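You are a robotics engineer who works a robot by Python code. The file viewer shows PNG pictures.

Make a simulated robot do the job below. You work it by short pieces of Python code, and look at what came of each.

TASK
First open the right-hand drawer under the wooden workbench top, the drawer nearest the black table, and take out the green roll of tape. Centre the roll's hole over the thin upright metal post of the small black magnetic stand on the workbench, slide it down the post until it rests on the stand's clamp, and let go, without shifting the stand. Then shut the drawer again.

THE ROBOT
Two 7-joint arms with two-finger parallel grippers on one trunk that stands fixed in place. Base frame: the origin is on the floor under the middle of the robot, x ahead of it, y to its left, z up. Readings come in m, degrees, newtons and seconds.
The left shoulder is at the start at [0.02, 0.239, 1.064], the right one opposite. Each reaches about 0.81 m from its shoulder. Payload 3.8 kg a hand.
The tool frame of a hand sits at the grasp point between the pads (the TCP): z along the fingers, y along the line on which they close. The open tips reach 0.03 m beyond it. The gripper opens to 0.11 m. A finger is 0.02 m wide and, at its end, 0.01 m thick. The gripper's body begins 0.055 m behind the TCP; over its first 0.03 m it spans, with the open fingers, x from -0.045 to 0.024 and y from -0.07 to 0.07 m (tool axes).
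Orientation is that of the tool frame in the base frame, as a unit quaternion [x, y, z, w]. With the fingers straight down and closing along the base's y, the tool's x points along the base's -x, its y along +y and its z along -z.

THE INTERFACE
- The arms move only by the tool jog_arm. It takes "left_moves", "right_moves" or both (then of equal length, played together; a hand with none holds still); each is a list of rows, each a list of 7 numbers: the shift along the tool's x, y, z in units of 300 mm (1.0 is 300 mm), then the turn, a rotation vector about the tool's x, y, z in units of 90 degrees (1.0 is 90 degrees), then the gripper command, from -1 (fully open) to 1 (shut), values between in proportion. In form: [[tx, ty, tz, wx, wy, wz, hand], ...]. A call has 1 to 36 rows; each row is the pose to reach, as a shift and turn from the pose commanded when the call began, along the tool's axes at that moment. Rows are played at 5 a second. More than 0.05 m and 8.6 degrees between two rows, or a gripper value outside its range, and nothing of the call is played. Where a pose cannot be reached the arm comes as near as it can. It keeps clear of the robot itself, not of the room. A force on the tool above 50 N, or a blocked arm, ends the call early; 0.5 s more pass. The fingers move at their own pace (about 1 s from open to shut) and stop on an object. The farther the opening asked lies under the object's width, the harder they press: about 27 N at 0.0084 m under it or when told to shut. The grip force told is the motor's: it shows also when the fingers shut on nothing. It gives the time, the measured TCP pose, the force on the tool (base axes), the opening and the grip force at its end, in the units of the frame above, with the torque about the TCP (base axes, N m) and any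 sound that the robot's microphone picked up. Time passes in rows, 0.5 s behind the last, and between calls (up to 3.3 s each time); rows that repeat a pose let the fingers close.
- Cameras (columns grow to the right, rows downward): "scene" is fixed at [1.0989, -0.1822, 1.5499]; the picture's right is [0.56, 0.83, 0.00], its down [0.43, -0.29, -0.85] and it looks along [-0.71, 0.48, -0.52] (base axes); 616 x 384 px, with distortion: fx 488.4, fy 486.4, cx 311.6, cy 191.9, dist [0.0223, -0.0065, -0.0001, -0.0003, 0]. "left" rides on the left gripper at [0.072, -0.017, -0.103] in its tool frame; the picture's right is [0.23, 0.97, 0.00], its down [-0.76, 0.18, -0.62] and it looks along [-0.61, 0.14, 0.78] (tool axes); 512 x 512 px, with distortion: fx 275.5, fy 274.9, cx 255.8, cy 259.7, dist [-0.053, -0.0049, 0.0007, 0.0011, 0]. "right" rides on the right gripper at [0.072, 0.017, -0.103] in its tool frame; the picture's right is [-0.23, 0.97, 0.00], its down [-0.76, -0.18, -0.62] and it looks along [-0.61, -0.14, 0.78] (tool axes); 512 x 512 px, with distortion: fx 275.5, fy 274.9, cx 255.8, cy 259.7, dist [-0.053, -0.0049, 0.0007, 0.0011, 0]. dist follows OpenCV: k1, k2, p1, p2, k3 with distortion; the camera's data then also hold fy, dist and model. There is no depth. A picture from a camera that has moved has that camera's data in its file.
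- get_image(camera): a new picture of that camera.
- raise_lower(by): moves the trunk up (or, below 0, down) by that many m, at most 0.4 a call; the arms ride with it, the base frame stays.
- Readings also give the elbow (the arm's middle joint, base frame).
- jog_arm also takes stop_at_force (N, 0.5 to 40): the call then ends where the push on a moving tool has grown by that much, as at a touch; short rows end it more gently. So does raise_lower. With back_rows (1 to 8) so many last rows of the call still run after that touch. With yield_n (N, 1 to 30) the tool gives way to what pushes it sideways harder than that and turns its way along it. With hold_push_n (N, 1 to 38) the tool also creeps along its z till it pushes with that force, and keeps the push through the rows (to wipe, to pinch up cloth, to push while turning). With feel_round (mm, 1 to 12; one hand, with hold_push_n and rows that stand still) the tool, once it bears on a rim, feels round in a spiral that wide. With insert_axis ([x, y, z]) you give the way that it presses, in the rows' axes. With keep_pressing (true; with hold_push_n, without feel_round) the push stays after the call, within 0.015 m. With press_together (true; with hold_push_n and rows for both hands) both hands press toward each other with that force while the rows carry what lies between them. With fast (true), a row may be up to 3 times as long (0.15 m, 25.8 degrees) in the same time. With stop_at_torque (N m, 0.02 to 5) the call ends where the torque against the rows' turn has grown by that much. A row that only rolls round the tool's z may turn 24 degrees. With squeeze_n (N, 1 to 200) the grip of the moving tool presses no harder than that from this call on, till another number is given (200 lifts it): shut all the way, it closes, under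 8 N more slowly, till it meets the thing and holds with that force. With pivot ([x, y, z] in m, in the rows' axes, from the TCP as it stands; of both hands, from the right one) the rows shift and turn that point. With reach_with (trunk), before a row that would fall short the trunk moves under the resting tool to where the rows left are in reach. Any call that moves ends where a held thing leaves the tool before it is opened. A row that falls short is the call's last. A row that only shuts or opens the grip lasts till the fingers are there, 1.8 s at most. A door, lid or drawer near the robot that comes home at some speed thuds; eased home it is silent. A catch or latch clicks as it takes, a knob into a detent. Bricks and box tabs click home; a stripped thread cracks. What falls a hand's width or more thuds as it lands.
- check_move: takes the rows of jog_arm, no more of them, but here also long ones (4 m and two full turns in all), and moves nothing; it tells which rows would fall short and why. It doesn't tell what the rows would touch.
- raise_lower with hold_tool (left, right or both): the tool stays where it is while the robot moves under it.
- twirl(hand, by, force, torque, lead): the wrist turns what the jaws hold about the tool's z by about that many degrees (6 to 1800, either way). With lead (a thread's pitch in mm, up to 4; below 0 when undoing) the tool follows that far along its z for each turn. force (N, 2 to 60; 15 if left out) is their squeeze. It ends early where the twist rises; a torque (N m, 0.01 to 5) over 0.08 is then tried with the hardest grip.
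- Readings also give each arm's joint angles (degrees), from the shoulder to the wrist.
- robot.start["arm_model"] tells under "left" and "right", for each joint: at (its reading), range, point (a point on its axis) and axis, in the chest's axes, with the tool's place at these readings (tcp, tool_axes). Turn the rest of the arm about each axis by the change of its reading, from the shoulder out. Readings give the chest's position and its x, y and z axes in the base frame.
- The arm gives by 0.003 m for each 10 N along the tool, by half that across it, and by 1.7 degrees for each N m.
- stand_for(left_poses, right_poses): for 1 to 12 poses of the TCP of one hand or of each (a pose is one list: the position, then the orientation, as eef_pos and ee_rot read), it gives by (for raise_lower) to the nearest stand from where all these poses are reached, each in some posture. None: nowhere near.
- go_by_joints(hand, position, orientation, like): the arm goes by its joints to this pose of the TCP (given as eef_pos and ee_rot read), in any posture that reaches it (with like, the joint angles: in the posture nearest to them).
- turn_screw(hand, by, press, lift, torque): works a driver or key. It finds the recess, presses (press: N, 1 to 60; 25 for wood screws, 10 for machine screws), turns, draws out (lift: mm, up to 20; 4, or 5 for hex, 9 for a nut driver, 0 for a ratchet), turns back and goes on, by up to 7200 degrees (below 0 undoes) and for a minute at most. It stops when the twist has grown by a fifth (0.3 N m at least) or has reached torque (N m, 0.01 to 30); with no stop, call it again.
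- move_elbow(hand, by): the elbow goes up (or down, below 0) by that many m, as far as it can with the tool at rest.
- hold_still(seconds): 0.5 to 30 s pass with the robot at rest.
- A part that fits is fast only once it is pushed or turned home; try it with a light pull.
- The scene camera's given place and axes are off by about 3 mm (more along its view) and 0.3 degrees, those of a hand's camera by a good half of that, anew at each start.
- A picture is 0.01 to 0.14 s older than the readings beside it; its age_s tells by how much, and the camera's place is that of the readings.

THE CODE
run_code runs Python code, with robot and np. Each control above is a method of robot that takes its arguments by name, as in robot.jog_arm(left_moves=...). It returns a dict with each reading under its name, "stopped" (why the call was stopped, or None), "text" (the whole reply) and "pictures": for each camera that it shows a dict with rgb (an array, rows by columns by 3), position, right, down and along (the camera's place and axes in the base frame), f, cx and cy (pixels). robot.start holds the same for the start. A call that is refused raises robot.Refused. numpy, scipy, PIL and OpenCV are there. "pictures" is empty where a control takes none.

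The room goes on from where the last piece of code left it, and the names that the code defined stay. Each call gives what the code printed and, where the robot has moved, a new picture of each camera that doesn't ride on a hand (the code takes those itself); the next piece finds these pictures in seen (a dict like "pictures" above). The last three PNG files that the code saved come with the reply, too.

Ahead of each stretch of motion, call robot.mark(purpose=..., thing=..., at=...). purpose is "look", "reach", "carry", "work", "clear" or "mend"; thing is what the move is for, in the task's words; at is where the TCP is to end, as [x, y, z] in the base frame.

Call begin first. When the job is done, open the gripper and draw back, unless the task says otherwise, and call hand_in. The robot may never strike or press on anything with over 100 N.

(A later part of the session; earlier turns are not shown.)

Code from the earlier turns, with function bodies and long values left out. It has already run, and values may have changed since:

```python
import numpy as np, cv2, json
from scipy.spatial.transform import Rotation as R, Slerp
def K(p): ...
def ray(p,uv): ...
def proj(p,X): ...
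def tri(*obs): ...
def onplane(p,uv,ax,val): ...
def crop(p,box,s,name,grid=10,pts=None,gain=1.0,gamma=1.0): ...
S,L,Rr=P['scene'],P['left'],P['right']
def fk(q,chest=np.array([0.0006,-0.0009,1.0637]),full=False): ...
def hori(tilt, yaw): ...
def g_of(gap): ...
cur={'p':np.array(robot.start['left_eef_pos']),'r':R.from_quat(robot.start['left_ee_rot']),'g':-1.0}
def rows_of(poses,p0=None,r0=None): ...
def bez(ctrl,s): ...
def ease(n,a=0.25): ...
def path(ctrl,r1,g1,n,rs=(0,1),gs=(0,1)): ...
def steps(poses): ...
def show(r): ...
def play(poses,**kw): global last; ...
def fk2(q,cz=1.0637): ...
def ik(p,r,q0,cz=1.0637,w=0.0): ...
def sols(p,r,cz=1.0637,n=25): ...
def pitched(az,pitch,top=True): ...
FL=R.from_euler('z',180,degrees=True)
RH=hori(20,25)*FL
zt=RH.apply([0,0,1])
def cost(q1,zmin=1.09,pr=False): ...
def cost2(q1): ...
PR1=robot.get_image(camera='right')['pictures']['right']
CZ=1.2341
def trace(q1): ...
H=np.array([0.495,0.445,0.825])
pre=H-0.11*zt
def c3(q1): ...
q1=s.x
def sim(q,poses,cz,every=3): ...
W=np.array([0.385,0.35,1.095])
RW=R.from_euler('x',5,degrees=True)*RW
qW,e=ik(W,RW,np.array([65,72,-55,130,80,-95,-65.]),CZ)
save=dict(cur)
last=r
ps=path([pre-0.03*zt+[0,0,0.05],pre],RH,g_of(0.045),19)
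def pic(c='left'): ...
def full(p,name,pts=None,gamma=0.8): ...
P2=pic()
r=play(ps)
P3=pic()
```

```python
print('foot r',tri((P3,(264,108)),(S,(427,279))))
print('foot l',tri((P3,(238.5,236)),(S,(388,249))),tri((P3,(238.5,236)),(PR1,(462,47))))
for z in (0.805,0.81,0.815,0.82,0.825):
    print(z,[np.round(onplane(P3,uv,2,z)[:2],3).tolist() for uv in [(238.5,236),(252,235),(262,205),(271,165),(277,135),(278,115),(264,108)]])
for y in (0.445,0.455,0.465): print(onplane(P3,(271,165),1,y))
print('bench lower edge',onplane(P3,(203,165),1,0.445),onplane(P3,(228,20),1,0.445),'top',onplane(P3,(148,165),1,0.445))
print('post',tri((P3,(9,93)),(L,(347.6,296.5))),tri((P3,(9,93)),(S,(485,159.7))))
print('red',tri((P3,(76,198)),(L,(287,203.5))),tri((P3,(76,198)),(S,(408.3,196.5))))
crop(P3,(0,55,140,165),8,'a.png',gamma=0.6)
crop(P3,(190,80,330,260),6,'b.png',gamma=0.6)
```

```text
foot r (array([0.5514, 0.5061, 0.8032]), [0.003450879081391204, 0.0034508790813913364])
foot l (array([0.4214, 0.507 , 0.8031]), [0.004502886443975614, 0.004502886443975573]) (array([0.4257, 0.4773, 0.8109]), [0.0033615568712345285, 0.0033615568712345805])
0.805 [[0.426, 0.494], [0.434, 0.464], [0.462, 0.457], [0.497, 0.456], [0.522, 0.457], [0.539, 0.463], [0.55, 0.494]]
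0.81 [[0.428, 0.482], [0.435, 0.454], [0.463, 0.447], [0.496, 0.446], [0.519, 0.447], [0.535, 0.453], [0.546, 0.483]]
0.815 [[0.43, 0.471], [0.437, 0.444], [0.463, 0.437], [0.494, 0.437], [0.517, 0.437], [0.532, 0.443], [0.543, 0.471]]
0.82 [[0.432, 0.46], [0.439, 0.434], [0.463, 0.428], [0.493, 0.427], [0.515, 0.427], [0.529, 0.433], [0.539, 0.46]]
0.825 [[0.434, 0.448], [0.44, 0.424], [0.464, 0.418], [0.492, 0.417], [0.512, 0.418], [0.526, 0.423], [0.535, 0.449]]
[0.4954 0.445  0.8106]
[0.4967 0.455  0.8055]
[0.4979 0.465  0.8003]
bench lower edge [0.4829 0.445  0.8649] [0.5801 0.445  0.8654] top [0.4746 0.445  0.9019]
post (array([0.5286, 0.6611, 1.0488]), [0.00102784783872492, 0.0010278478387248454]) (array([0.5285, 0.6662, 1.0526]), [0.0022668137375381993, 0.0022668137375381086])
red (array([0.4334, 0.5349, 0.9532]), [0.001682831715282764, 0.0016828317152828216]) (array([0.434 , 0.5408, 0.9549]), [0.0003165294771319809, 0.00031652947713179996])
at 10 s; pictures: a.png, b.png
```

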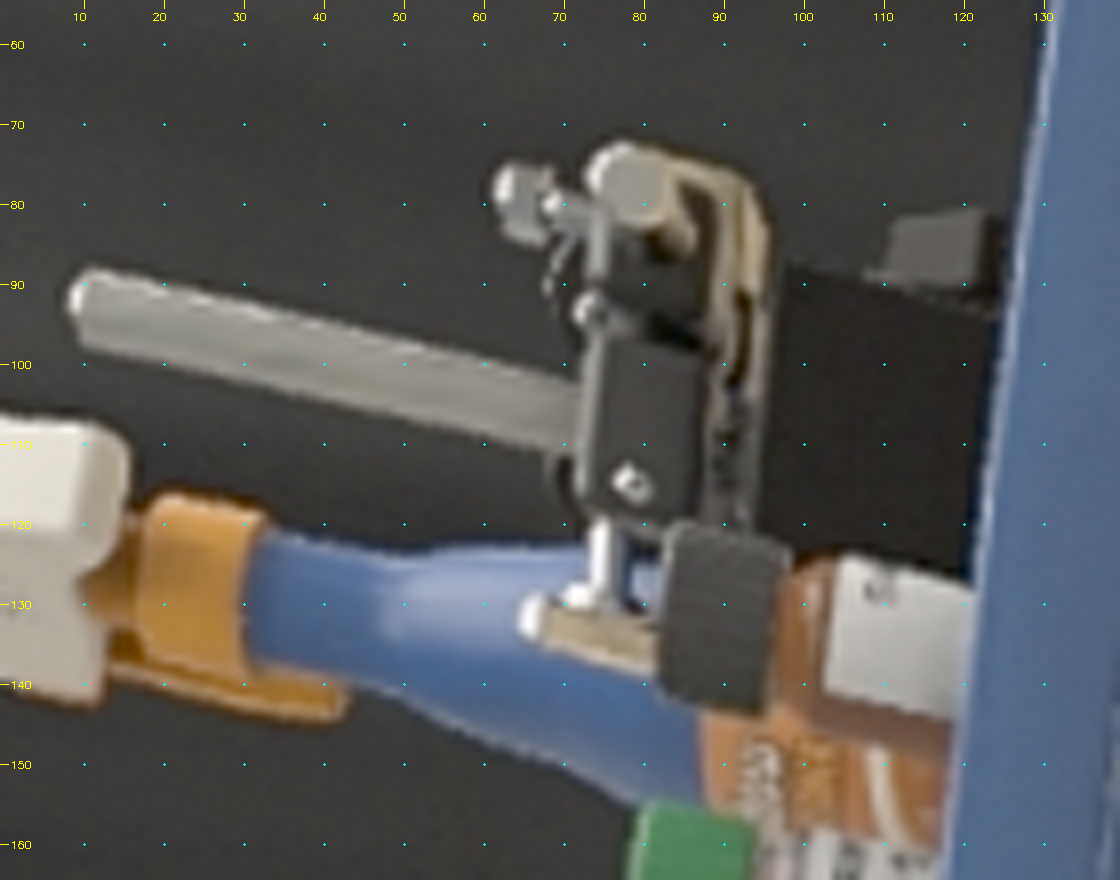

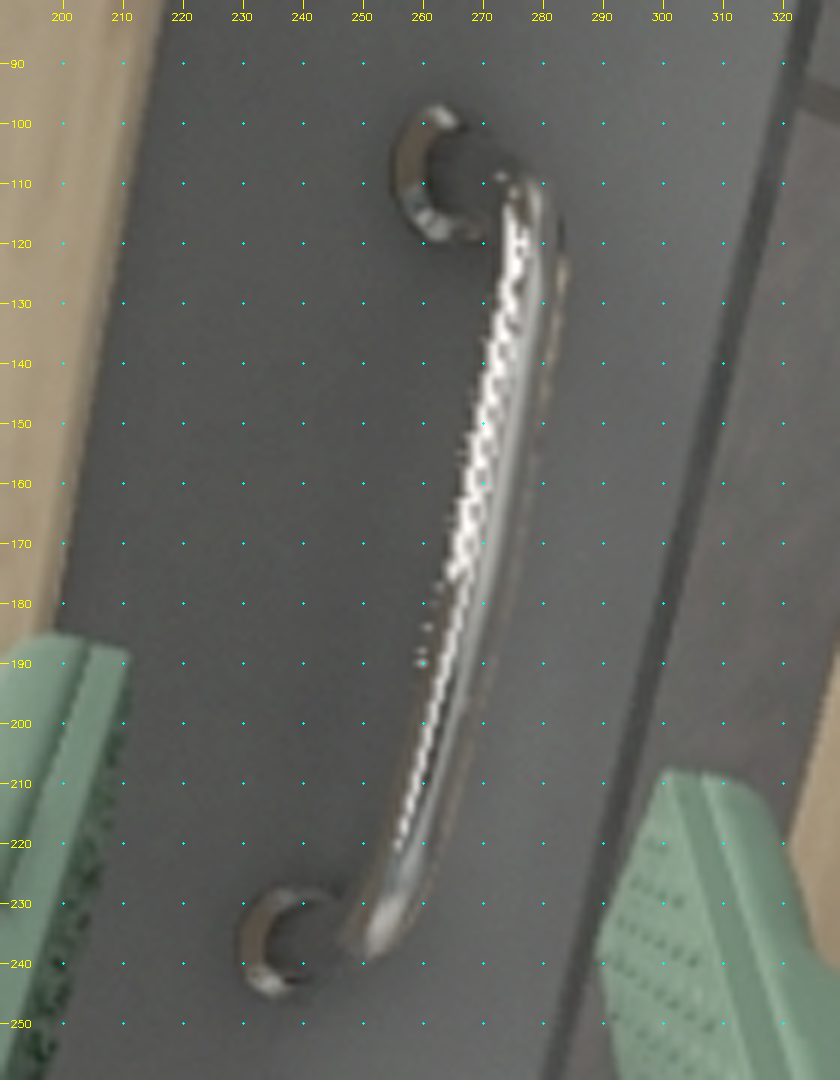

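```python
BAR=np.array([0.488,0.459,0.803])
for tilt,yaw in [(13,25),(15,28),(12,30)]:
    RG=hori(tilt,yaw)*FL;zg=RG.apply([0,0,1]);G=BAR-0.012*zg
    print(tilt,yaw,'G',G,'body corner',G+RG.apply([-0.045,-0.07,-0.055]),G+RG.apply([-0.024,-0.07,-0.055]),'tip',G+RG.apply([-0.01,-0.028,0.03]))
    ps=path([G-0.05*zg,G],RG,g_of(0.036),10,rs=(0,0.7))
    pp=ps+[(G-[0,d,0],RG,0) for d in(0.05,0.1,0.15,0.2,0.25,0.3,0.35)]
    print(robot.check_move(left_moves=rows_of(pp))['text'])
    sim(last['left_joint angles'],pp,CZ)
```

```text
13 25 G [0.4829 0.4484 0.8054] body corner [0.4189 0.4341 0.8806] [0.4379 0.4255 0.8826] tip [0.4865 0.4853 0.8257]
left hand would fall short: row 17 (row 17: the arm would meet the robot's body; short by 0.021 m and 0.0 degrees; the last pose is in reach with the trunk moved by -0.1 m; with reach_with the robot looks for a place from which the rows are in reach)
   [0.455 0.376 0.84 ] [  61   36 -114   86   12 -108 -121] 0.0 elbow [0.26 0.4  1.09]
   [0.468 0.415 0.817] [  59   34 -116   76   10 -101 -122] 0.0 elbow [0.26 0.4  1.08]
   [0.482 0.446 0.806] [  58   34 -116   68    9  -95 -122] 0.0 elbow [0.25 0.4  1.08]
   [0.483 0.348 0.805] [  57   24 -114   67   12 -104 -123] 0.0 elbow [0.27 0.34 1.06]
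   [0.483 0.198 0.805] [  54    2 -111   52   15 -110 -126] 0.0 elbow [0.28 0.22 1.03]
   [0.483 0.098 0.805] [  45  -23  -93   13   -6  -99 -135] 0.0032 elbow [0.22 0.08 1.03]
15 28 G [0.4824 0.4488 0.8057] body corner [0.4168 0.4404 0.8805] [0.4354 0.4309 0.883 ] tip [0.4876 0.4861 0.8247]
every row is in reach
   [0.454 0.377 0.841] [  62   36 -114   88   11 -107 -121] 0.0 elbow [0.26 0.41 1.09]
   [0.467 0.416 0.818] [  60   37 -117   79    8 -100 -120] 0.0 elbow [0.25 0.41 1.08]
   [0.481 0.447 0.806] [  59   37 -117   72    7  -93 -120] 0.0 elbow [0.25 0.41 1.08]
   [0.482 0.349 0.806] [  58   26 -115   71   10 -103 -122] 0.0 elbow [0.27 0.36 1.06]
   [0.482 0.199 0.806] [  55    5 -112   57   13 -110 -125] 0.0 elbow [0.28 0.24 1.04]
   [0.482 0.099 0.806] [  50  -16 -111   30   14 -104 -129] 0.0 elbow [0.24 0.12 1.03]
12 30 G [0.482  0.4488 0.8052] body corner [0.4155 0.4388 0.8789] [0.4337 0.4285 0.881 ] tip [0.4883 0.485  0.8261]
left hand would fall short: row 17 (row 17: the arm would meet the robot's body; short by 0.005 m and 0.0 degrees; the last pose is in reach with the trunk moved by -0.1 m; with reach_with the robot looks for a place from which the rows are in reach)
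   [0.453 0.377 0.84 ] [  61   36 -115   87   11 -107 -121] 0.0 elbow [0.26 0.41 1.09]
   [0.466 0.416 0.817] [  59   36 -118   78    6 -100 -120] 0.0 elbow [0.25 0.41 1.08]
   [0.481 0.447 0.806] [  59   36 -119   71    5  -94 -120] 0.0 elbow [0.25 0.41 1.08]
   [0.482 0.349 0.805] [  57   25 -117   70    8 -103 -122] 0.0 elbow [0.27 0.35 1.06]
   [0.482 0.199 0.805] [  54    4 -113   56   11 -110 -126] 0.0 elbow [0.28 0.24 1.03]
   [0.482 0.099 0.805] [  49  -17 -113   27   12 -104 -131] 0.0 elbow [0.24 0.12 1.03]
at 10 s; pictures: scene
```

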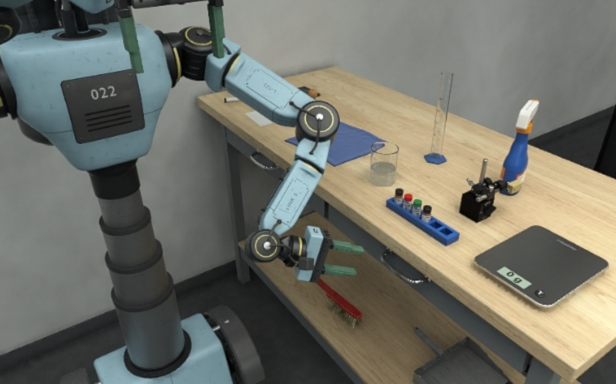

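```python
RG=hori(13,25)*FL;zg=RG.apply([0,0,1]);G=BAR-0.012*zg
robot.mark(purpose='reach',thing='handle of the right-hand drawer',at=G.tolist())
ps=path([G-0.06*zg,G],RG,g_of(0.036),12,rs=(0,0.7))
r=play(ps,stop_at_force=8)
P4=pic();full(P4,'a.png',proj(P4,[BAR,[0.424,0.498,0.803],[0.552,0.498,0.803]]))
```

```text
stopped: None
time_s: 14.9
left_eef_pos: [0.4825, 0.4494, 0.8054]
left_ee_rot: [0.763, -0.133, 0.17, -0.61]
left_wrist_force: [-0.3, -1.0, 1.0]
left_wrist_torque: [0.02, 0.03, -0.02]
left_finger_gap: 0.0369
left_grip_force: 0.1
left_joint angles: [58.6, 33.9, -117.3, 67.5, 10.1, -94.3, -121.3]
left_elbow: [0.2526, 0.3974, 1.0744]
left joints allow a turn about the tool's z of: [60.0, -330.0]
trunk travel left (down, up): [-0.331, 0.239]
chest position: [0.0002, 0.0011, 1.2332]
at 15 s; pictures: scene, a.png
```

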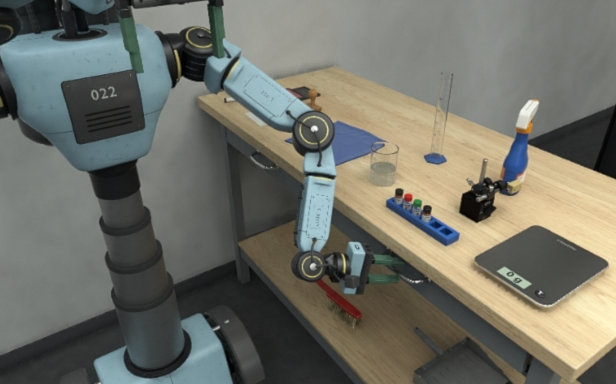

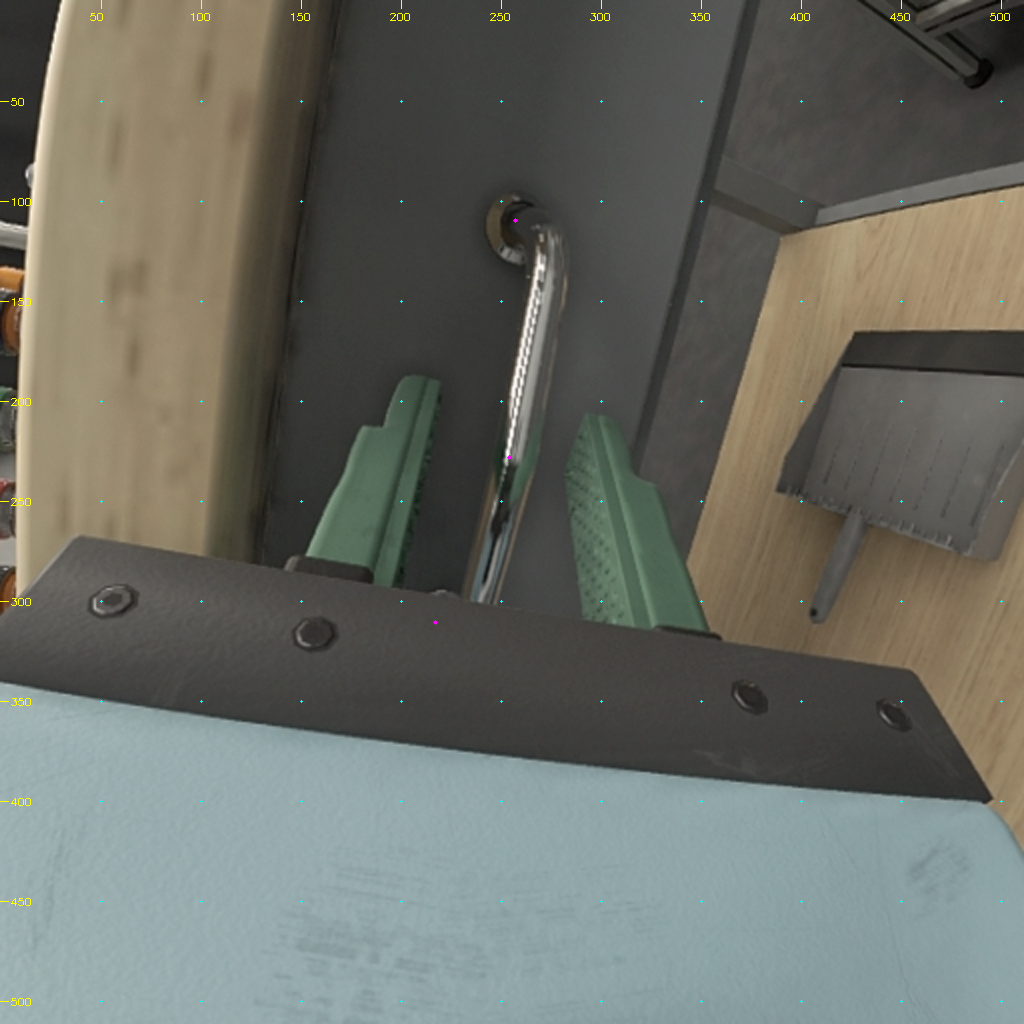

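```python
print(tri((P3,(263.5,108.3)),(P4,(258,114))))
print(tri((P3,(238.5,227)),(P4,(221,294.5))))
G=G+[0,0,-0.0015]
ps=[(G,RG,g) for g in (0.6,1,1,1)]
r=play(ps)
P5=pic();full(P5,'a.png')
```

```text
(array([0.5536, 0.5098, 0.7986]), [0.0005389175493767752, 0.0005389175493766027])
(array([0.4332, 0.5054, 0.8011]), [0.0009103048351452903, 0.0009103048351453167])
stopped: None
time_s: 16.5
left_eef_pos: [0.4821, 0.4483, 0.8018]
left_ee_rot: [0.765, -0.135, 0.168, -0.607]
left_wrist_force: [-0.3, -0.8, -0.9]
left_mean force: [-0.15, -0.55, -0.07]
left_wrist_torque: [0.0, 0.08, -0.02]
left_finger_gap: 0.0112
left_grip_force: 27.1
left_joint angles: [58.5, 33.8, -117.3, 67.4, 10.2, -93.9, -121.5]
left_elbow: [0.2511, 0.3968, 1.0721]
left joints allow a turn about the tool's z of: [60.0, -330.0]
trunk travel left (down, up): [-0.331, 0.239]
chest position: [0.0006, 0.0014, 1.2332]
at 17 s; pictures: scene, a.png
```

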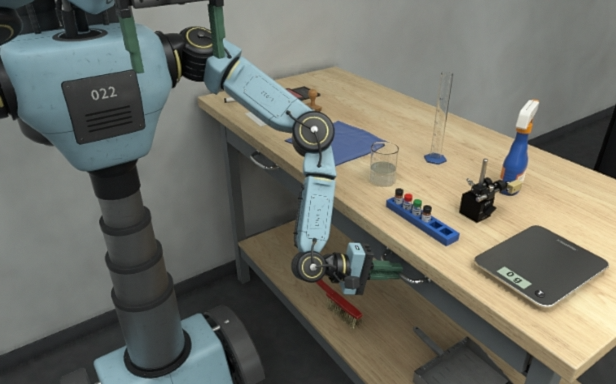

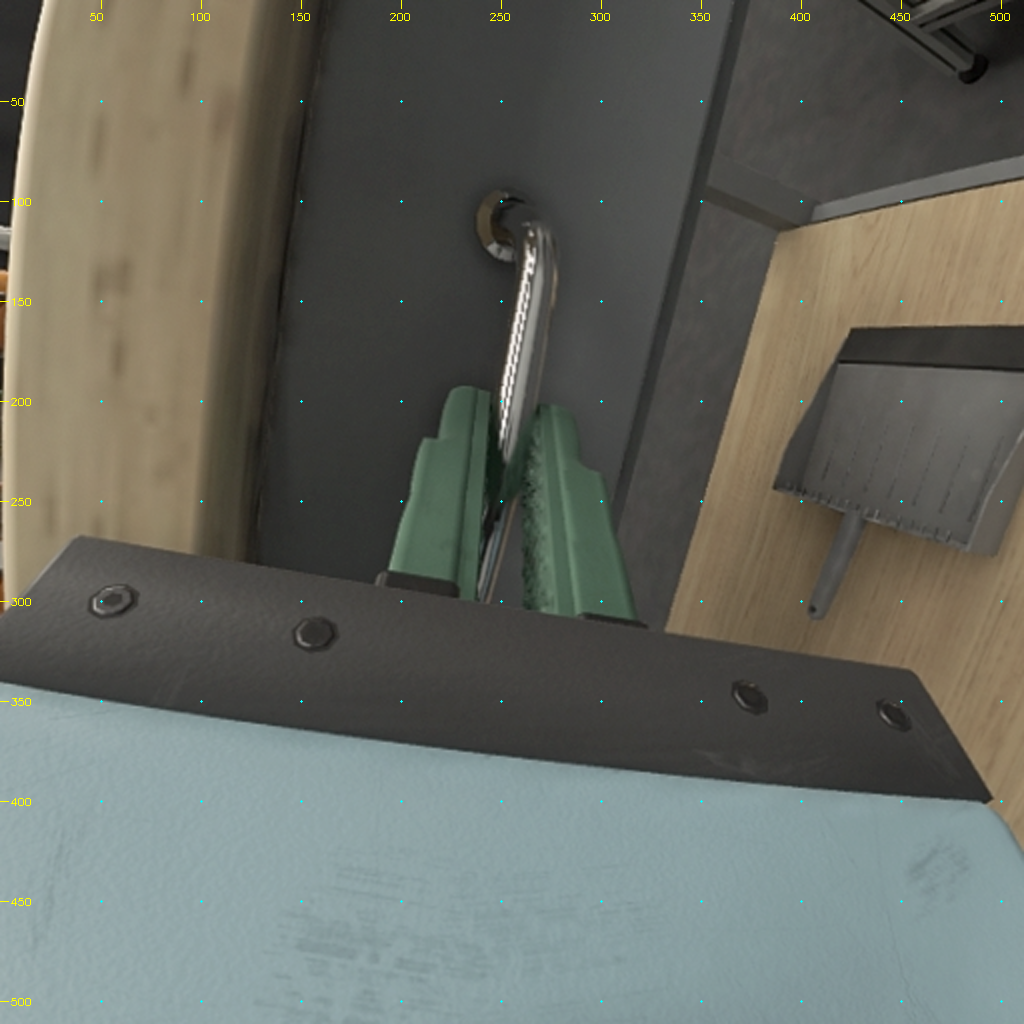

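```python
G0=np.array(last['left_eef_pos']);
tgt=G-[0,0.25,0]
robot.mark(purpose='work',thing='right-hand drawer (pull open)',at=tgt.tolist())
ps=path([tgt],RG,1,22)
r=play(ps,yield_n=8)
S1=pic('scene');crop(S1,(200,170,560,384),3,'a.png',grid=20,gamma=0.7)
P6=pic();full(P6,'b.png')
PR2=pic('right');full(PR2,'c.png')
```

```text
stopped: None
time_s: 21.3
left_eef_pos: [0.4828, 0.2019, 0.8018]
left_ee_rot: [0.764, -0.133, 0.162, -0.61]
left_wrist_force: [-1.4, 4.4, -3.2]
left_wrist_torque: [0.05, 0.18, 0.23]
left_finger_gap: 0.0112
left_grip_force: 27.5
left_joint angles: [53.3, 1.9, -110.6, 50.3, 14.2, -110.0, -126.9]
left_elbow: [0.2721, 0.222, 1.0345]
left joints allow a turn about the tool's z of: [50.0, -320.0]
trunk travel left (down, up): [-0.331, 0.239]
chest position: [-0.0003, 0.0017, 1.2338]
at 21 s; pictures: scene, a.png, b.png, c.png
```

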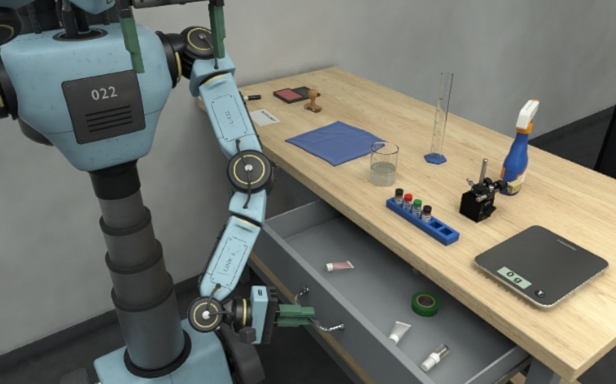

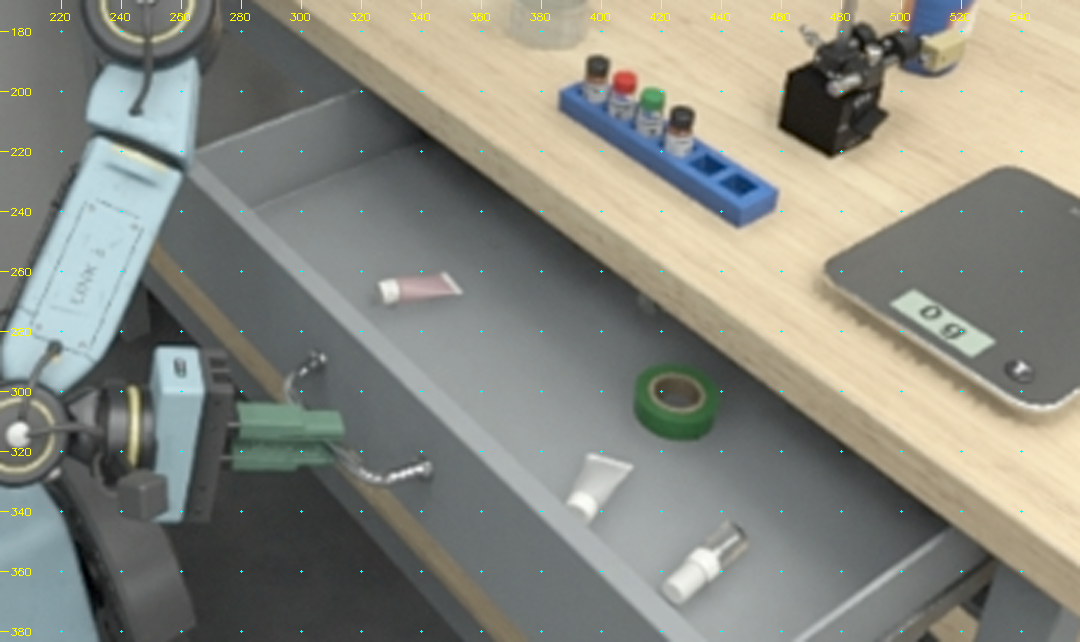

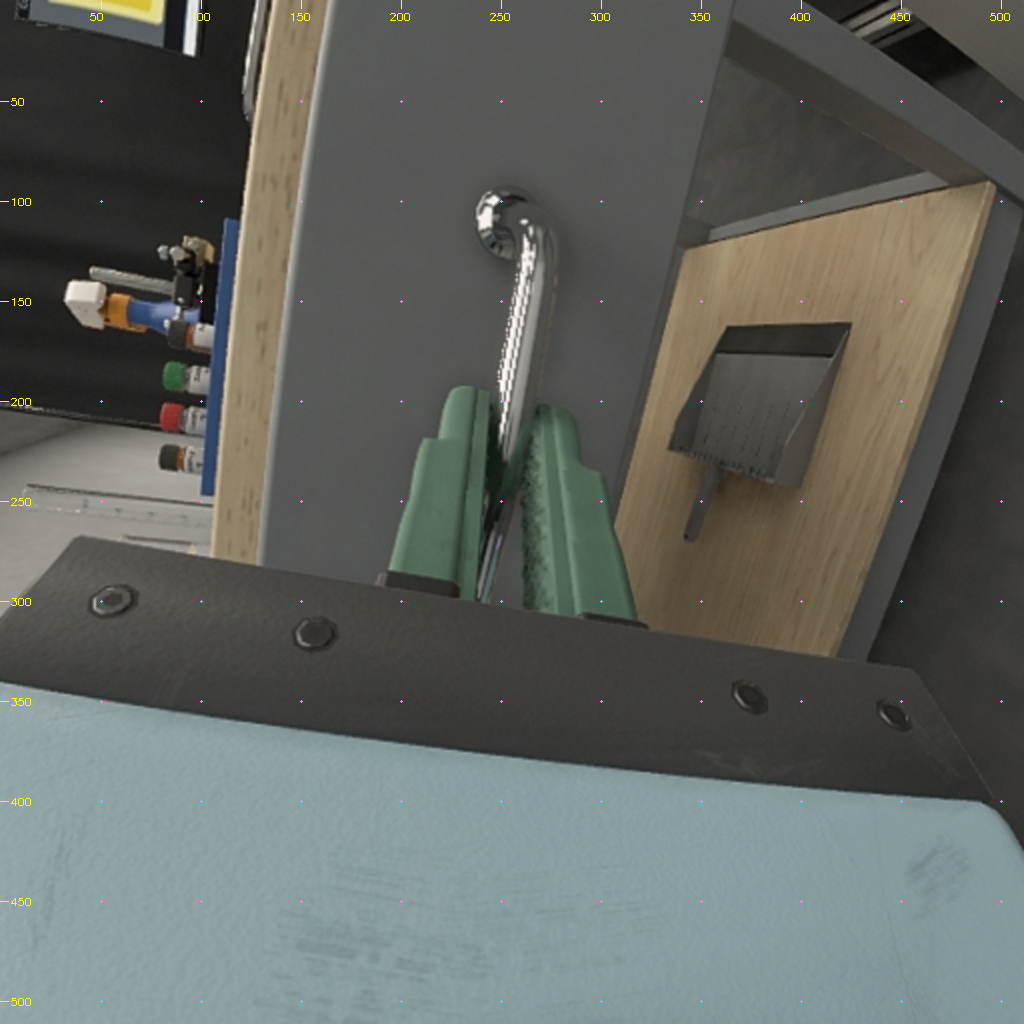

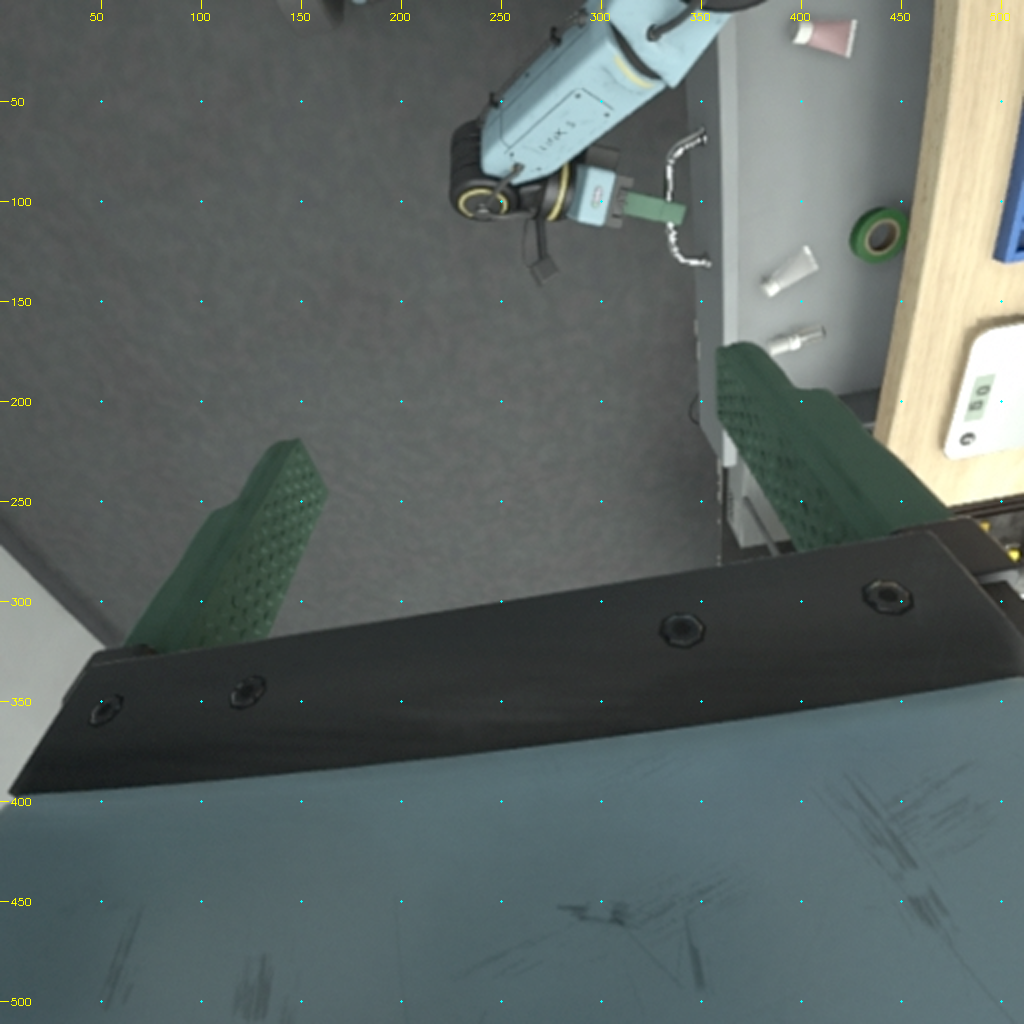

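```python
crop(S1,(400,280,450,325),16,'a.png',gamma=0.7)
crop(PR2,(415,92,465,140),16,'b.png',gamma=0.7)
print('tape',tri((S1,(425,300.3)),(PR2,(440.3,117))))
print('tube corner',tri((S1,(410.5,325)),(PR2,(408,133))),tri((S1,(396,321)),(PR2,(402.5,123))),tri((S1,(347,260.5)),(PR2,(427,10))))
print('foot',tri((S1,(341,325.7)),(PR2,(353,131))),tri((S1,(306,289)),(PR2,(351,67))))
for z in (0.75,0.76,0.77,0.78):print(onplane(S1,(425,300.3),2,z),onplane(PR2,(440.3,117),2,z))
print('front top',onplane(P6,(145,150),1,0.258),'bottom',onplane(P6,(330,150),1,0.258))
```

```text
tape (array([0.5715, 0.4789, 0.7686]), [0.005858008699259003, 0.005858008699258935])
tube corner (array([0.599 , 0.4089, 0.7565]), [0.0060547185418265105, 0.006054718541826578]) (array([0.5718, 0.3933, 0.7549]), [0.005234074034112949, 0.005234074034113145]) (array([0.3497, 0.4328, 0.7557]), [0.003920244941880142, 0.003920244941880133])
foot (array([0.5509, 0.2582, 0.8038]), [0.0044246364148323985, 0.004424636414832409]) (array([0.4214, 0.2591, 0.8038]), [0.00486909571316105, 0.004869095713160943])
[0.5582 0.5022 0.75  ] [0.575  0.4829 0.75  ]
[0.565  0.4936 0.76  ] [0.5718 0.4772 0.76  ]
[0.5717 0.4851 0.77  ] [0.5687 0.4715 0.77  ]
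[0.5785 0.4765 0.78  ] [0.5655 0.4659 0.78  ]
front top [0.5169 0.258  0.8585] bottom [0.5442 0.258  0.7438]
at 21 s; pictures: a.png, b.png
```

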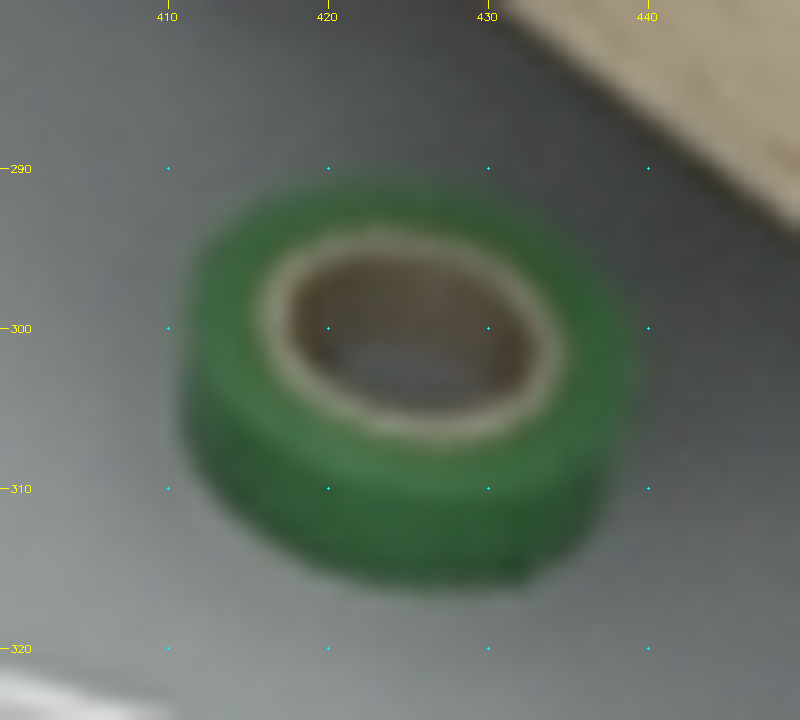

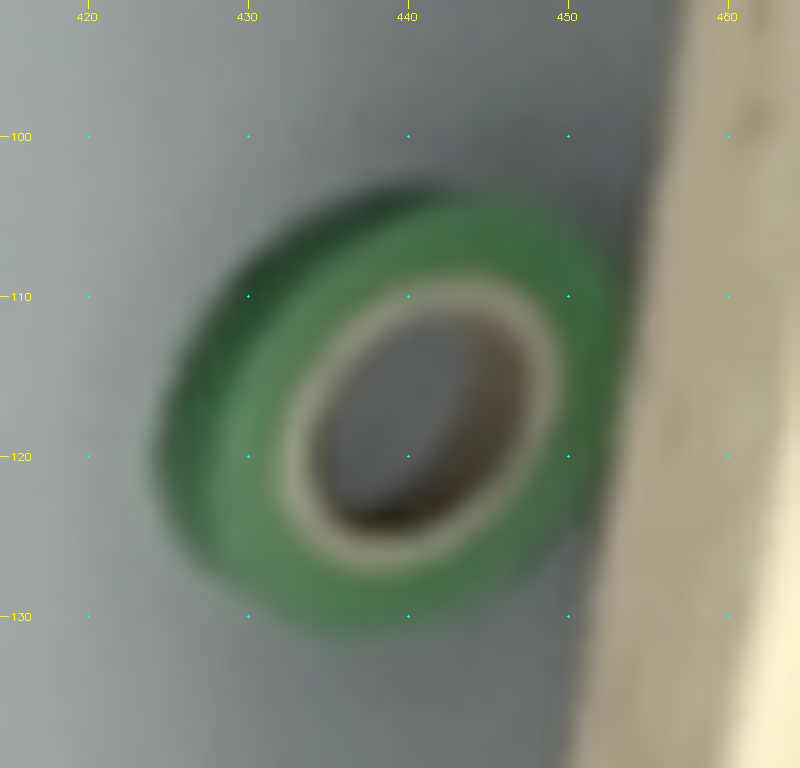

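```python
print(robot.check_move(left_moves=rows_of([(cur['p']-[0,d,0],cur['r'],1) for d in(0.02,0.04,0.06,0.07,0.075,0.08,0.085,0.09,0.1)]))['text'])
for az,pt in [(50,35),(60,35),(60,30),(70,35)]:
    Rp=pitched(az,pt);T=np.array([0.571,0.40,0.759])-0.02*Rp.apply([0,0,1])
    q,e=ik(T,Rp,np.array([50,30,-90,50,10,-70,-60.]),CZ);print(az,pt,np.round(q),e,fk2(q,CZ)[2][3],'cam',T+Rp.apply([0.072,-0.017,-0.103]))
for pt in (25,30,35):
  for z in (1.08,1.0):
    Rp=pitched(40,pt);T=np.array([0.529,0.661,z])-0.02*Rp.apply([0,0,1])
    q,e=ik(T,Rp,np.array([60,60,-60,60,40,-60,-120.]),CZ);print('post',pt,z,np.round(q),e,fk2(q,CZ)[2][3])
```

```text
left hand would fall short: row 7, 8, 9 (row 7: the arm would meet the robot's body; short by 0.006 m and 0.0 degrees; the last pose is in reach with the trunk moved by -0.1 m; with reach_with the robot looks for a place from which the rows are in reach)
50 35 [ 53.  36. -81.  60.  30. -62. -84.] 9.789702150800902e-15 [0.2466 0.4022 1.0705] cam [0.5505 0.4021 0.9011]
60 35 [ 51.  31. -74.  54.  28. -68. -81.] 4.0795371101586016e-08 [0.2535 0.3787 1.0587] cam [0.5505 0.3985 0.9011]
60 30 [ 51.  31. -71.  53.  32. -67. -87.] 7.339323574608784e-12 [0.2537 0.3801 1.06  ] cam [0.5567 0.4092 0.9015]
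70 35 [ 53.  26. -73.  46.  29. -71. -76.] 5.680237090453007e-15 [0.2678 0.3525 1.0592] cam [0.5511 0.3949 0.9011]
post 25 1.08 [  77.   65.  -60.   57.   63.  -80. -152.] 1.0222021825141465e-11 [0.1801 0.519  1.2136]
post 25 1.0 [  71.   66.  -67.   56.   68.  -69. -148.] 4.3228768026204064e-13 [0.1741 0.5201 1.1938]
post 30 1.08 [  71.   68.  -55.   64.   60.  -77. -147.] 3.142520454781619e-09 [0.1628 0.5272 1.2042]
post 30 1.0 [  69.   69.  -68.   63.   65.  -64. -142.] 4.071808629817564e-10 [0.1569 0.5288 1.1937]
post 35 1.08 [  68.   71.  -55.   70.   58.  -73. -143.] 1.9814494837222273e-12 [0.1462 0.5345 1.2013]
post 35 1.0 [  69.   72.  -72.   69.   61.  -59. -136.] 1.247137087904667e-11 [0.1427 0.5354 1.1967]
at 21 s; pictures: scene
```

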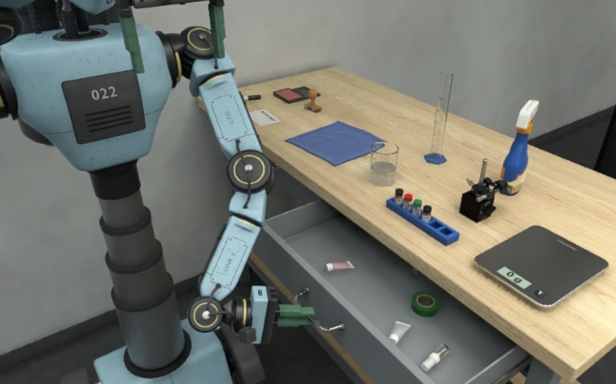

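```python
Go=cur['p']-[0,0.075,0]
base=[(cur['p']-[0,d,0],cur['r'],1) for d in(0.025,0.05,0.075)]
for nm,seq in [('straight',[(Go-d*zg,cur['r'],0.3) for d in (0.01,0.02,0.03,0.04)]),
               ('turning',[(Go+np.array([-0.022,-0.034,0.008])*s,hori(13+9*s,25+5*s)*FL,0.3) for s in (0.25,0.5,0.75,1)]+[(Go+[-0.025,-0.035,0.05],hori(30,30)*FL,0.3)])]:
    print(nm,robot.check_move(left_moves=rows_of(base+seq))['text'])
    sim(last['left_joint angles'],base+seq,CZ,1)
```

```text
straight left hand would fall short: row 5, 6, 7 (row 5: the arm would meet the robot's body; short by 0.006 m and 0.0 degrees; the last pose is in reach with the trunk moved by -0.1 m; with reach_with the robot looks for a place from which the rows are in reach)
   [0.483 0.177 0.802] [  52   -3 -110   44   14 -109 -128] 0.0 elbow [0.27 0.19 1.03]
   [0.483 0.152 0.802] [  51   -8 -110   37   14 -108 -129] 0.0 elbow [0.26 0.16 1.03]
   [0.483 0.127 0.802] [  49  -15 -111   26   14 -104 -131] 0.0 elbow [0.24 0.13 1.03]
   [0.479 0.118 0.804] [  49  -16 -111   26   14 -105 -131] 0.0 elbow [0.24 0.12 1.03]
   [0.474 0.109 0.806] [  49  -17 -111   25   14 -106 -131] 0.0 elbow [0.24 0.11 1.03]
   [0.47  0.1   0.808] [  49  -19 -111   25   14 -106 -131] 0.0 elbow [0.24 0.11 1.03]
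   [0.466 0.092 0.81 ] [  48  -20 -111   24   14 -107 -131] 0.0 elbow [0.23 0.1  1.03]
turning every row is in reach
   [0.483 0.177 0.802] [  52   -3 -110   44   14 -109 -128] 0.0 elbow [0.27 0.19 1.03]
   [0.483 0.152 0.802] [  51   -8 -110   37   14 -108 -129] 0.0 elbow [0.26 0.16 1.03]
   [0.483 0.127 0.802] [  49  -15 -111   26   14 -104 -131] 0.0 elbow [0.24 0.13 1.03]
   [0.477 0.118 0.804] [  51  -11 -110   37   14 -108 -128] 0.0 elbow [0.26 0.15 1.03]
   [0.472 0.11  0.806] [  52   -9 -109   43   14 -109 -126] 0.0 elbow [0.26 0.16 1.03]
   [0.466 0.101 0.808] [  52   -8 -109   48   14 -111 -125] 0.0 elbow [0.26 0.16 1.03]
   [0.461 0.093 0.81 ] [  52   -7 -108   52   14 -111 -123] 0.0 elbow [0.27 0.17 1.03]
   [0.458 0.092 0.852] [  62   -1 -110   71   25 -115 -115] 0.0 elbow [0.3  0.21 1.07]
at 21 s; pictures: scene
```

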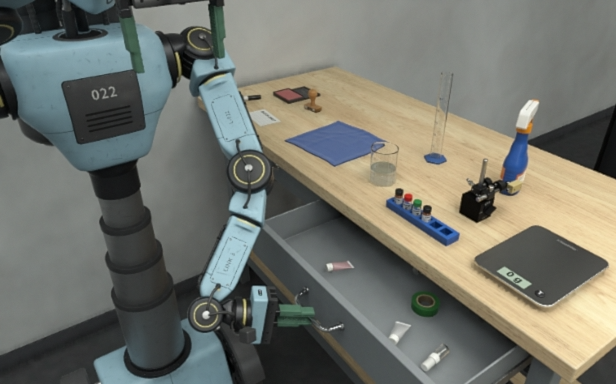

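```python
robot.mark(purpose='work',thing='right-hand drawer (pull open)',at=Go.tolist())
ps=path([Go],cur['r'],1,9)
r=play(ps,stop_at_force=12)
S2=pic('scene');crop(S2,(200,170,560,384),3,'a.png',grid=20,gamma=0.7)
PR3=pic('right');crop(PR3,(300,0,512,212),5,'b.png',grid=10,gamma=0.7)
P7=pic()
```

```text
stopped: None
time_s: 24.9
left_eef_pos: [0.4841, 0.1273, 0.8023]
left_ee_rot: [0.766, -0.134, 0.163, -0.608]
left_wrist_force: [0.7, 3.6, -2.1]
left_wrist_torque: [0.03, 0.21, 0.17]
left_finger_gap: 0.0112
left_grip_force: 27.3
left_joint angles: [49.6, -14.5, -110.0, 28.1, 13.6, -105.1, -130.7]
left_elbow: [0.2448, 0.1297, 1.0286]
left joints allow a turn about the tool's z of: [40.0, -300.0]
trunk travel left (down, up): [-0.331, 0.239]
chest position: [0.0001, 0.0017, 1.2338]
at 25 s; pictures: scene, a.png, b.png
```

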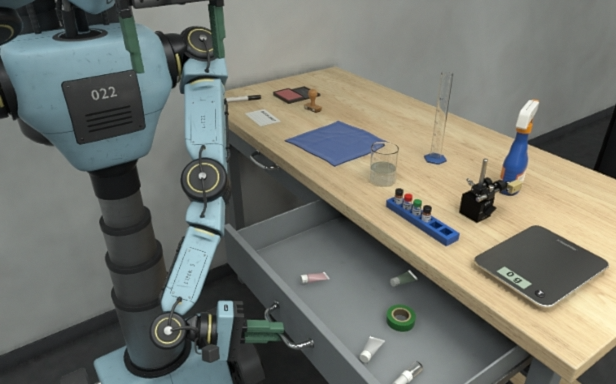

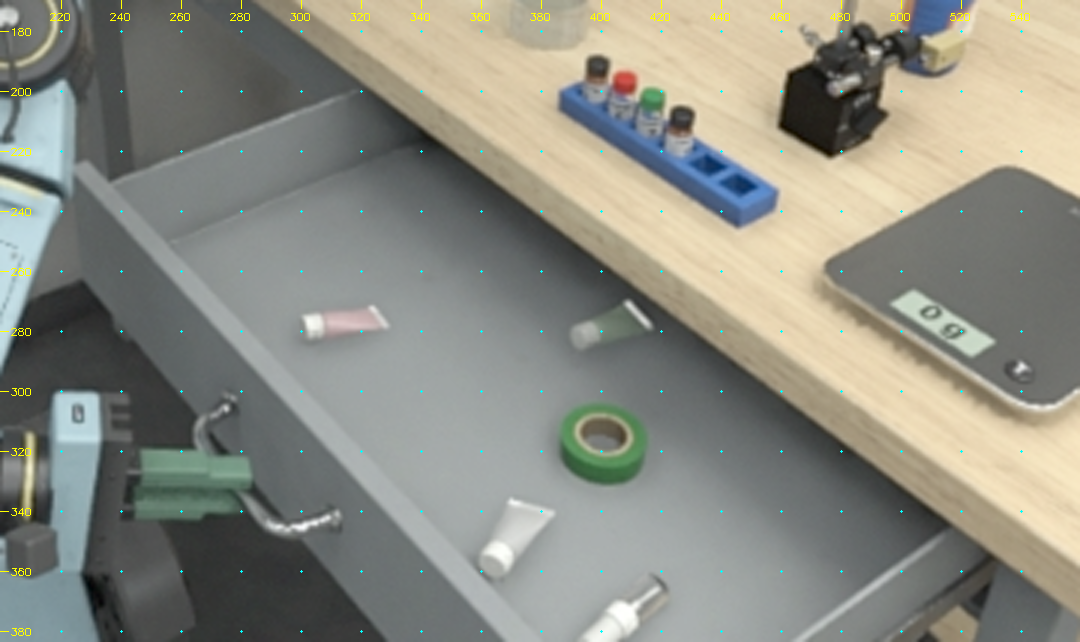

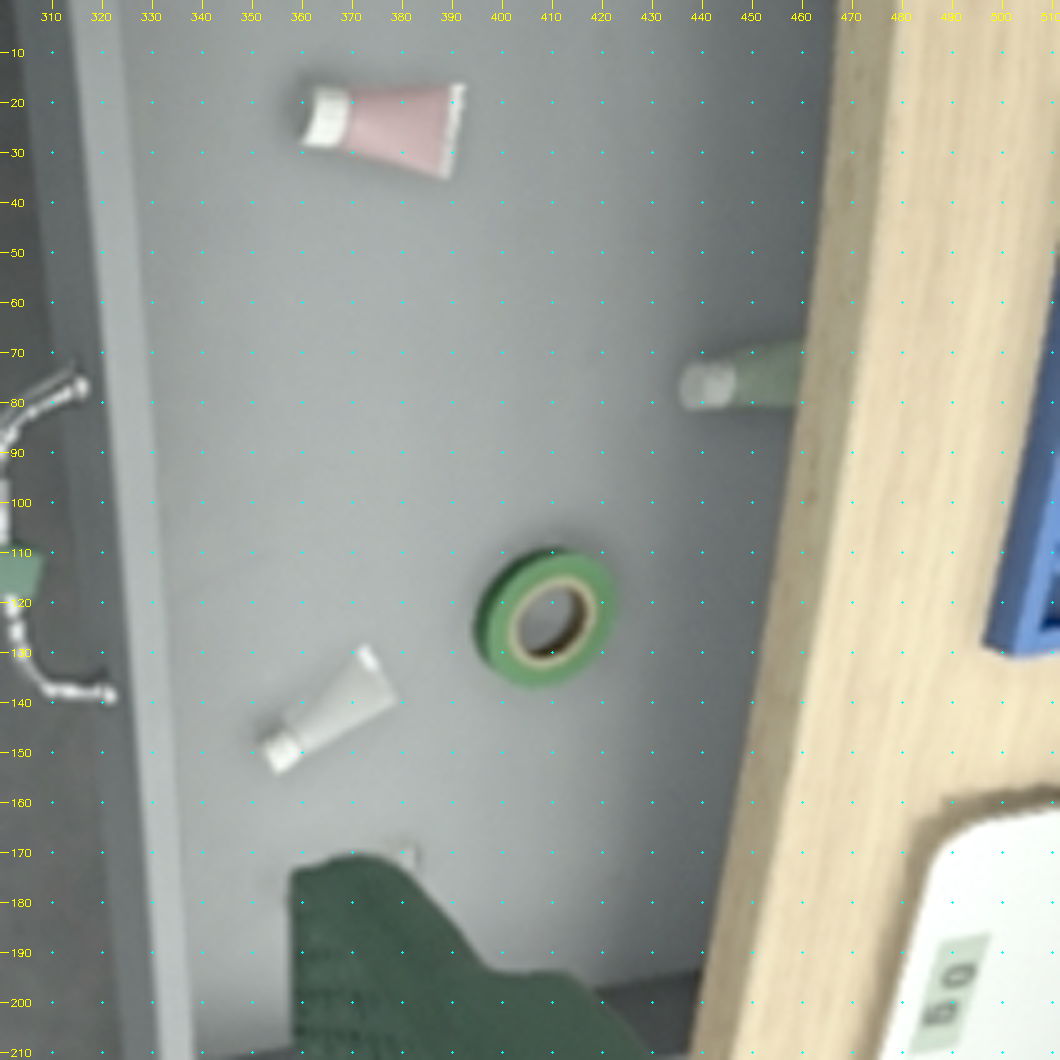

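```python
from scipy.interpolate import PchipInterpolator, CubicSpline
from scipy.spatial.transform import RotationSpline
print('tape',tri((S2,(400.7,314)),(PR3,(410.2,123.7))))
Gopen=np.array(last['left_eef_pos']);Ropen=R.from_quat(last['left_ee_rot'])
def spline(keys,n,a=0.18):
    # keys: (p,r,g); parametrised by path effort
    ks=[(cur['p'],cur['r'],cur['g'])]+keys
    d=[max(np.linalg.norm(np.array(b[0])-a_[0]),(a_[1].inv()*b[1]).magnitude()*0.2,1e-3) for a_,b in zip(ks,ks[1:])]
    t=np.r_[0,np.cumsum(d)];t/=t[-1]
    cs=CubicSpline(t,np.array([k[0] for k in ks]),bc_type='natural');rs=RotationSpline(t,R.concatenate([k[1] for k in ks]));gs=PchipInterpolator(t,[k[2] for k in ks])
    return [(cs(min(s,1)),rs(min(s,1)),float(np.clip(gs(min(s,1)),-1,1))) for s in ease(n,a)]
def boxpts(lo,hi,n=4): return np.array(np.meshgrid(*[np.linspace(a,b,n) for a,b in zip(lo,hi)])).reshape(3,-1).T
def hand_pts(g):
    h=(1-g)/2*0.11/2
    return {'fingers':np.vstack([boxpts([-.01,s*h,-0.055],[.01,s*(h+.012),.03],5) for s in(1,-1)]),
            'body':np.vstack([boxpts([-.045,-.07,-.12],[.024,.07,-.055],6),boxpts([-.045,-.045,-.235],[.045,.045,-.12])]),
            'cam':boxpts([.058,-.04,-.14],[.10,0.003,-.092])}
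def obst(dy):
    return {'top':([-0.6,0.445,0.865],[0.91,1.2,0.90]),'front':([0.16,0.505-dy,0.74],[0.82,0.526-dy,0.859]),'floor':([0.17,0.52-dy,0.73],[0.81,1.0,0.746]),
    'bar':([0.42,0.459-dy,0.793],[0.556,0.471-dy,0.806]),'rack':([0.38,0.51,0.9],[0.58,0.56,0.955]),'beaker':([0.235,0.55,0.9],[0.325,0.64,1.005]),'spray':([0.46,0.79,0.9],[0.54,0.9,1.15]),'post':([0.523,0.655,0.98],[0.535,0.667,1.05])}
def clear(ps,dy=0.321):
    out={}
    for i,(p,r,g) in enumerate(ps):
        for k,v in hand_pts(g).items():
            X=r.apply(v)+p
            for nm,(lo,hi) in obst(dy).items():
                d=np.linalg.norm(np.maximum(0,np.maximum(lo-X,X-np.array(hi))),axis=1).min()
                if d<out.get((k,nm),(0.05,))[0]: out[(k,nm)]=(round(float(d),4),i)
    print(out)
RP=pitched(60,35);u60=np.array([0.5,0.866,0])
TAPE=np.array([0.572,0.403,0.765])
PREG=np.array([0.548,0.362,0.872])
g36=g_of(0.036)
save=dict(cur);op=[(cur['p'],cur['r'],g36)]*2;cur['g']=g36
keys=[(cur['p']+[-0.018,-0.032,0.007],hori(21,29)*FL,g36),(cur['p']+[-0.026,-0.042,0.05],hori(32,30)*FL,g36),
      ([0.475,0.135,0.925],Slerp([0,1],R.concatenate([hori(32,30)*FL,RP]))(0.4),g_of(0.055)),
      ([0.51,0.25,0.935],Slerp([0,1],R.concatenate([hori(32,30)*FL,RP]))(0.8),g_of(0.08)),(PREG,RP,g_of(0.09))]
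ps=spline(keys,28);cur.update(save)
print(steps(ps));clear(ps)
print(robot.check_move(left_moves=rows_of(op+ps))['text']);sim(last['left_joint angles'],ps,CZ)
```

```text
tape (array([0.5725, 0.4049, 0.77  ]), [0.004964903645953258, 0.004964903645952922])
(np.float64(0.02098342484900183), np.float64(6.3688053477400075))
{('fingers', 'front'): (0.0216, 0), ('fingers', 'bar'): (0.0048, 2), ('body', 'bar'): (0.0438, 0), ('fingers', 'top'): (0.0346, 27)}
every row is in reach
   [0.474 0.11  0.802] [  51  -12 -109   38   14 -108 -127] 0.0 elbow [0.25 0.15 1.03]
   [0.458 0.085 0.836] [  55   -2 -104   66   15 -115 -122] 0.0 elbow [0.28 0.2  1.05]
   [0.46  0.095 0.891] [  69    4 -108   81   35 -115 -103] 0.0 elbow [0.32 0.23 1.11]
   [0.473 0.128 0.922] [  73   10 -104   86   42 -115  -89] 0.0 elbow [0.33 0.27 1.13]
   [0.489 0.18  0.937] [  73   20  -98   90   42 -112  -79] 0.0 elbow [0.32 0.32 1.14]
   [0.506 0.238 0.937] [  72   30  -93   93   41 -105  -73] 0.0 elbow [0.3  0.38 1.14]
   [0.523 0.292 0.919] [ 70  37 -91  90  40 -96 -71] 0.0 elbow [0.28 0.41 1.14]
   [0.539 0.338 0.89 ] [ 67  40 -89  84  40 -87 -71] 0.0 elbow [0.27 0.42 1.13]
   [0.547 0.36  0.873] [ 66  41 -89  79  40 -81 -72] 0.0 elbow [0.26 0.43 1.13]
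   [0.548 0.362 0.872] [ 66  41 -89  79  40 -81 -72] 0.0 elbow [0.26 0.43 1.13]
at 25 s; pictures: scene
```

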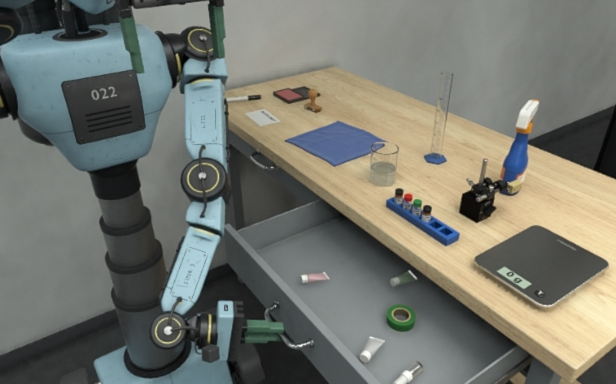

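```python
keys[0]=(cur['p']+[-0.018,-0.032,0.011],keys[0][1],g36)
robot.mark(purpose='clear',thing='handle of the right-hand drawer',at=cur['p'].tolist())
r=play([(cur['p'],cur['r'],g36)])
assert r['left_finger_gap']>0.03
robot.mark(purpose='reach',thing='green roll of tape',at=[0.567,0.394,0.78])
ps=spline(keys,27)
r=play(ps)
def circ(c,rad,n=24): 
    a=np.linspace(0,2*np.pi,n,endpoint=False);return np.array(c)+rad*np.c_[np.cos(a),np.sin(a),0*a]
P8=pic();full(P8,'a.png',proj(P8,circ(TAPE,0.031)))
```

```text
stopped: None
time_s: 26.6
left_eef_pos: [0.4818, 0.1276, 0.801]
left_ee_rot: [0.765, -0.135, 0.169, -0.606]
left_wrist_force: [-0.3, 0.6, 0.6]
left_mean force: [-0.37, -0.03, -0.33]
left_wrist_torque: [-0.01, 0.0, 0.0]
left_finger_gap: 0.036
left_grip_force: 0.0
left_joint angles: [49.5, -13.9, -110.0, 29.2, 13.3, -105.2, -130.1]
left_elbow: [0.246, 0.134, 1.028]
left joints allow a turn about the tool's z of: [40.0, -310.0]
trunk travel left (down, up): [-0.33, 0.24]
chest position: [-0.0005, 0.0012, 1.2338]
stopped: None
time_s: 32.4
left_eef_pos: [0.5501, 0.3586, 0.8726]
left_ee_rot: [0.828, 0.474, 0.261, -0.147]
left_wrist_force: [-0.9, 0.3, -0.4]
left_wrist_torque: [0.03, -0.01, 0.0]
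left_finger_gap: 0.0882
left_grip_force: 0.1
left_joint angles: [75.2, 39.8, -104.2, 78.7, 47.3, -75.6, -66.0]
left_elbow: [0.2765, 0.423, 1.158]
left joints allow a turn about the tool's z of: [120.0, -310.0]
trunk travel left (down, up): [-0.33, 0.24]
chest position: [-0.0004, -0.0002, 1.2343]
at 32 s; pictures: scene, a.png
```

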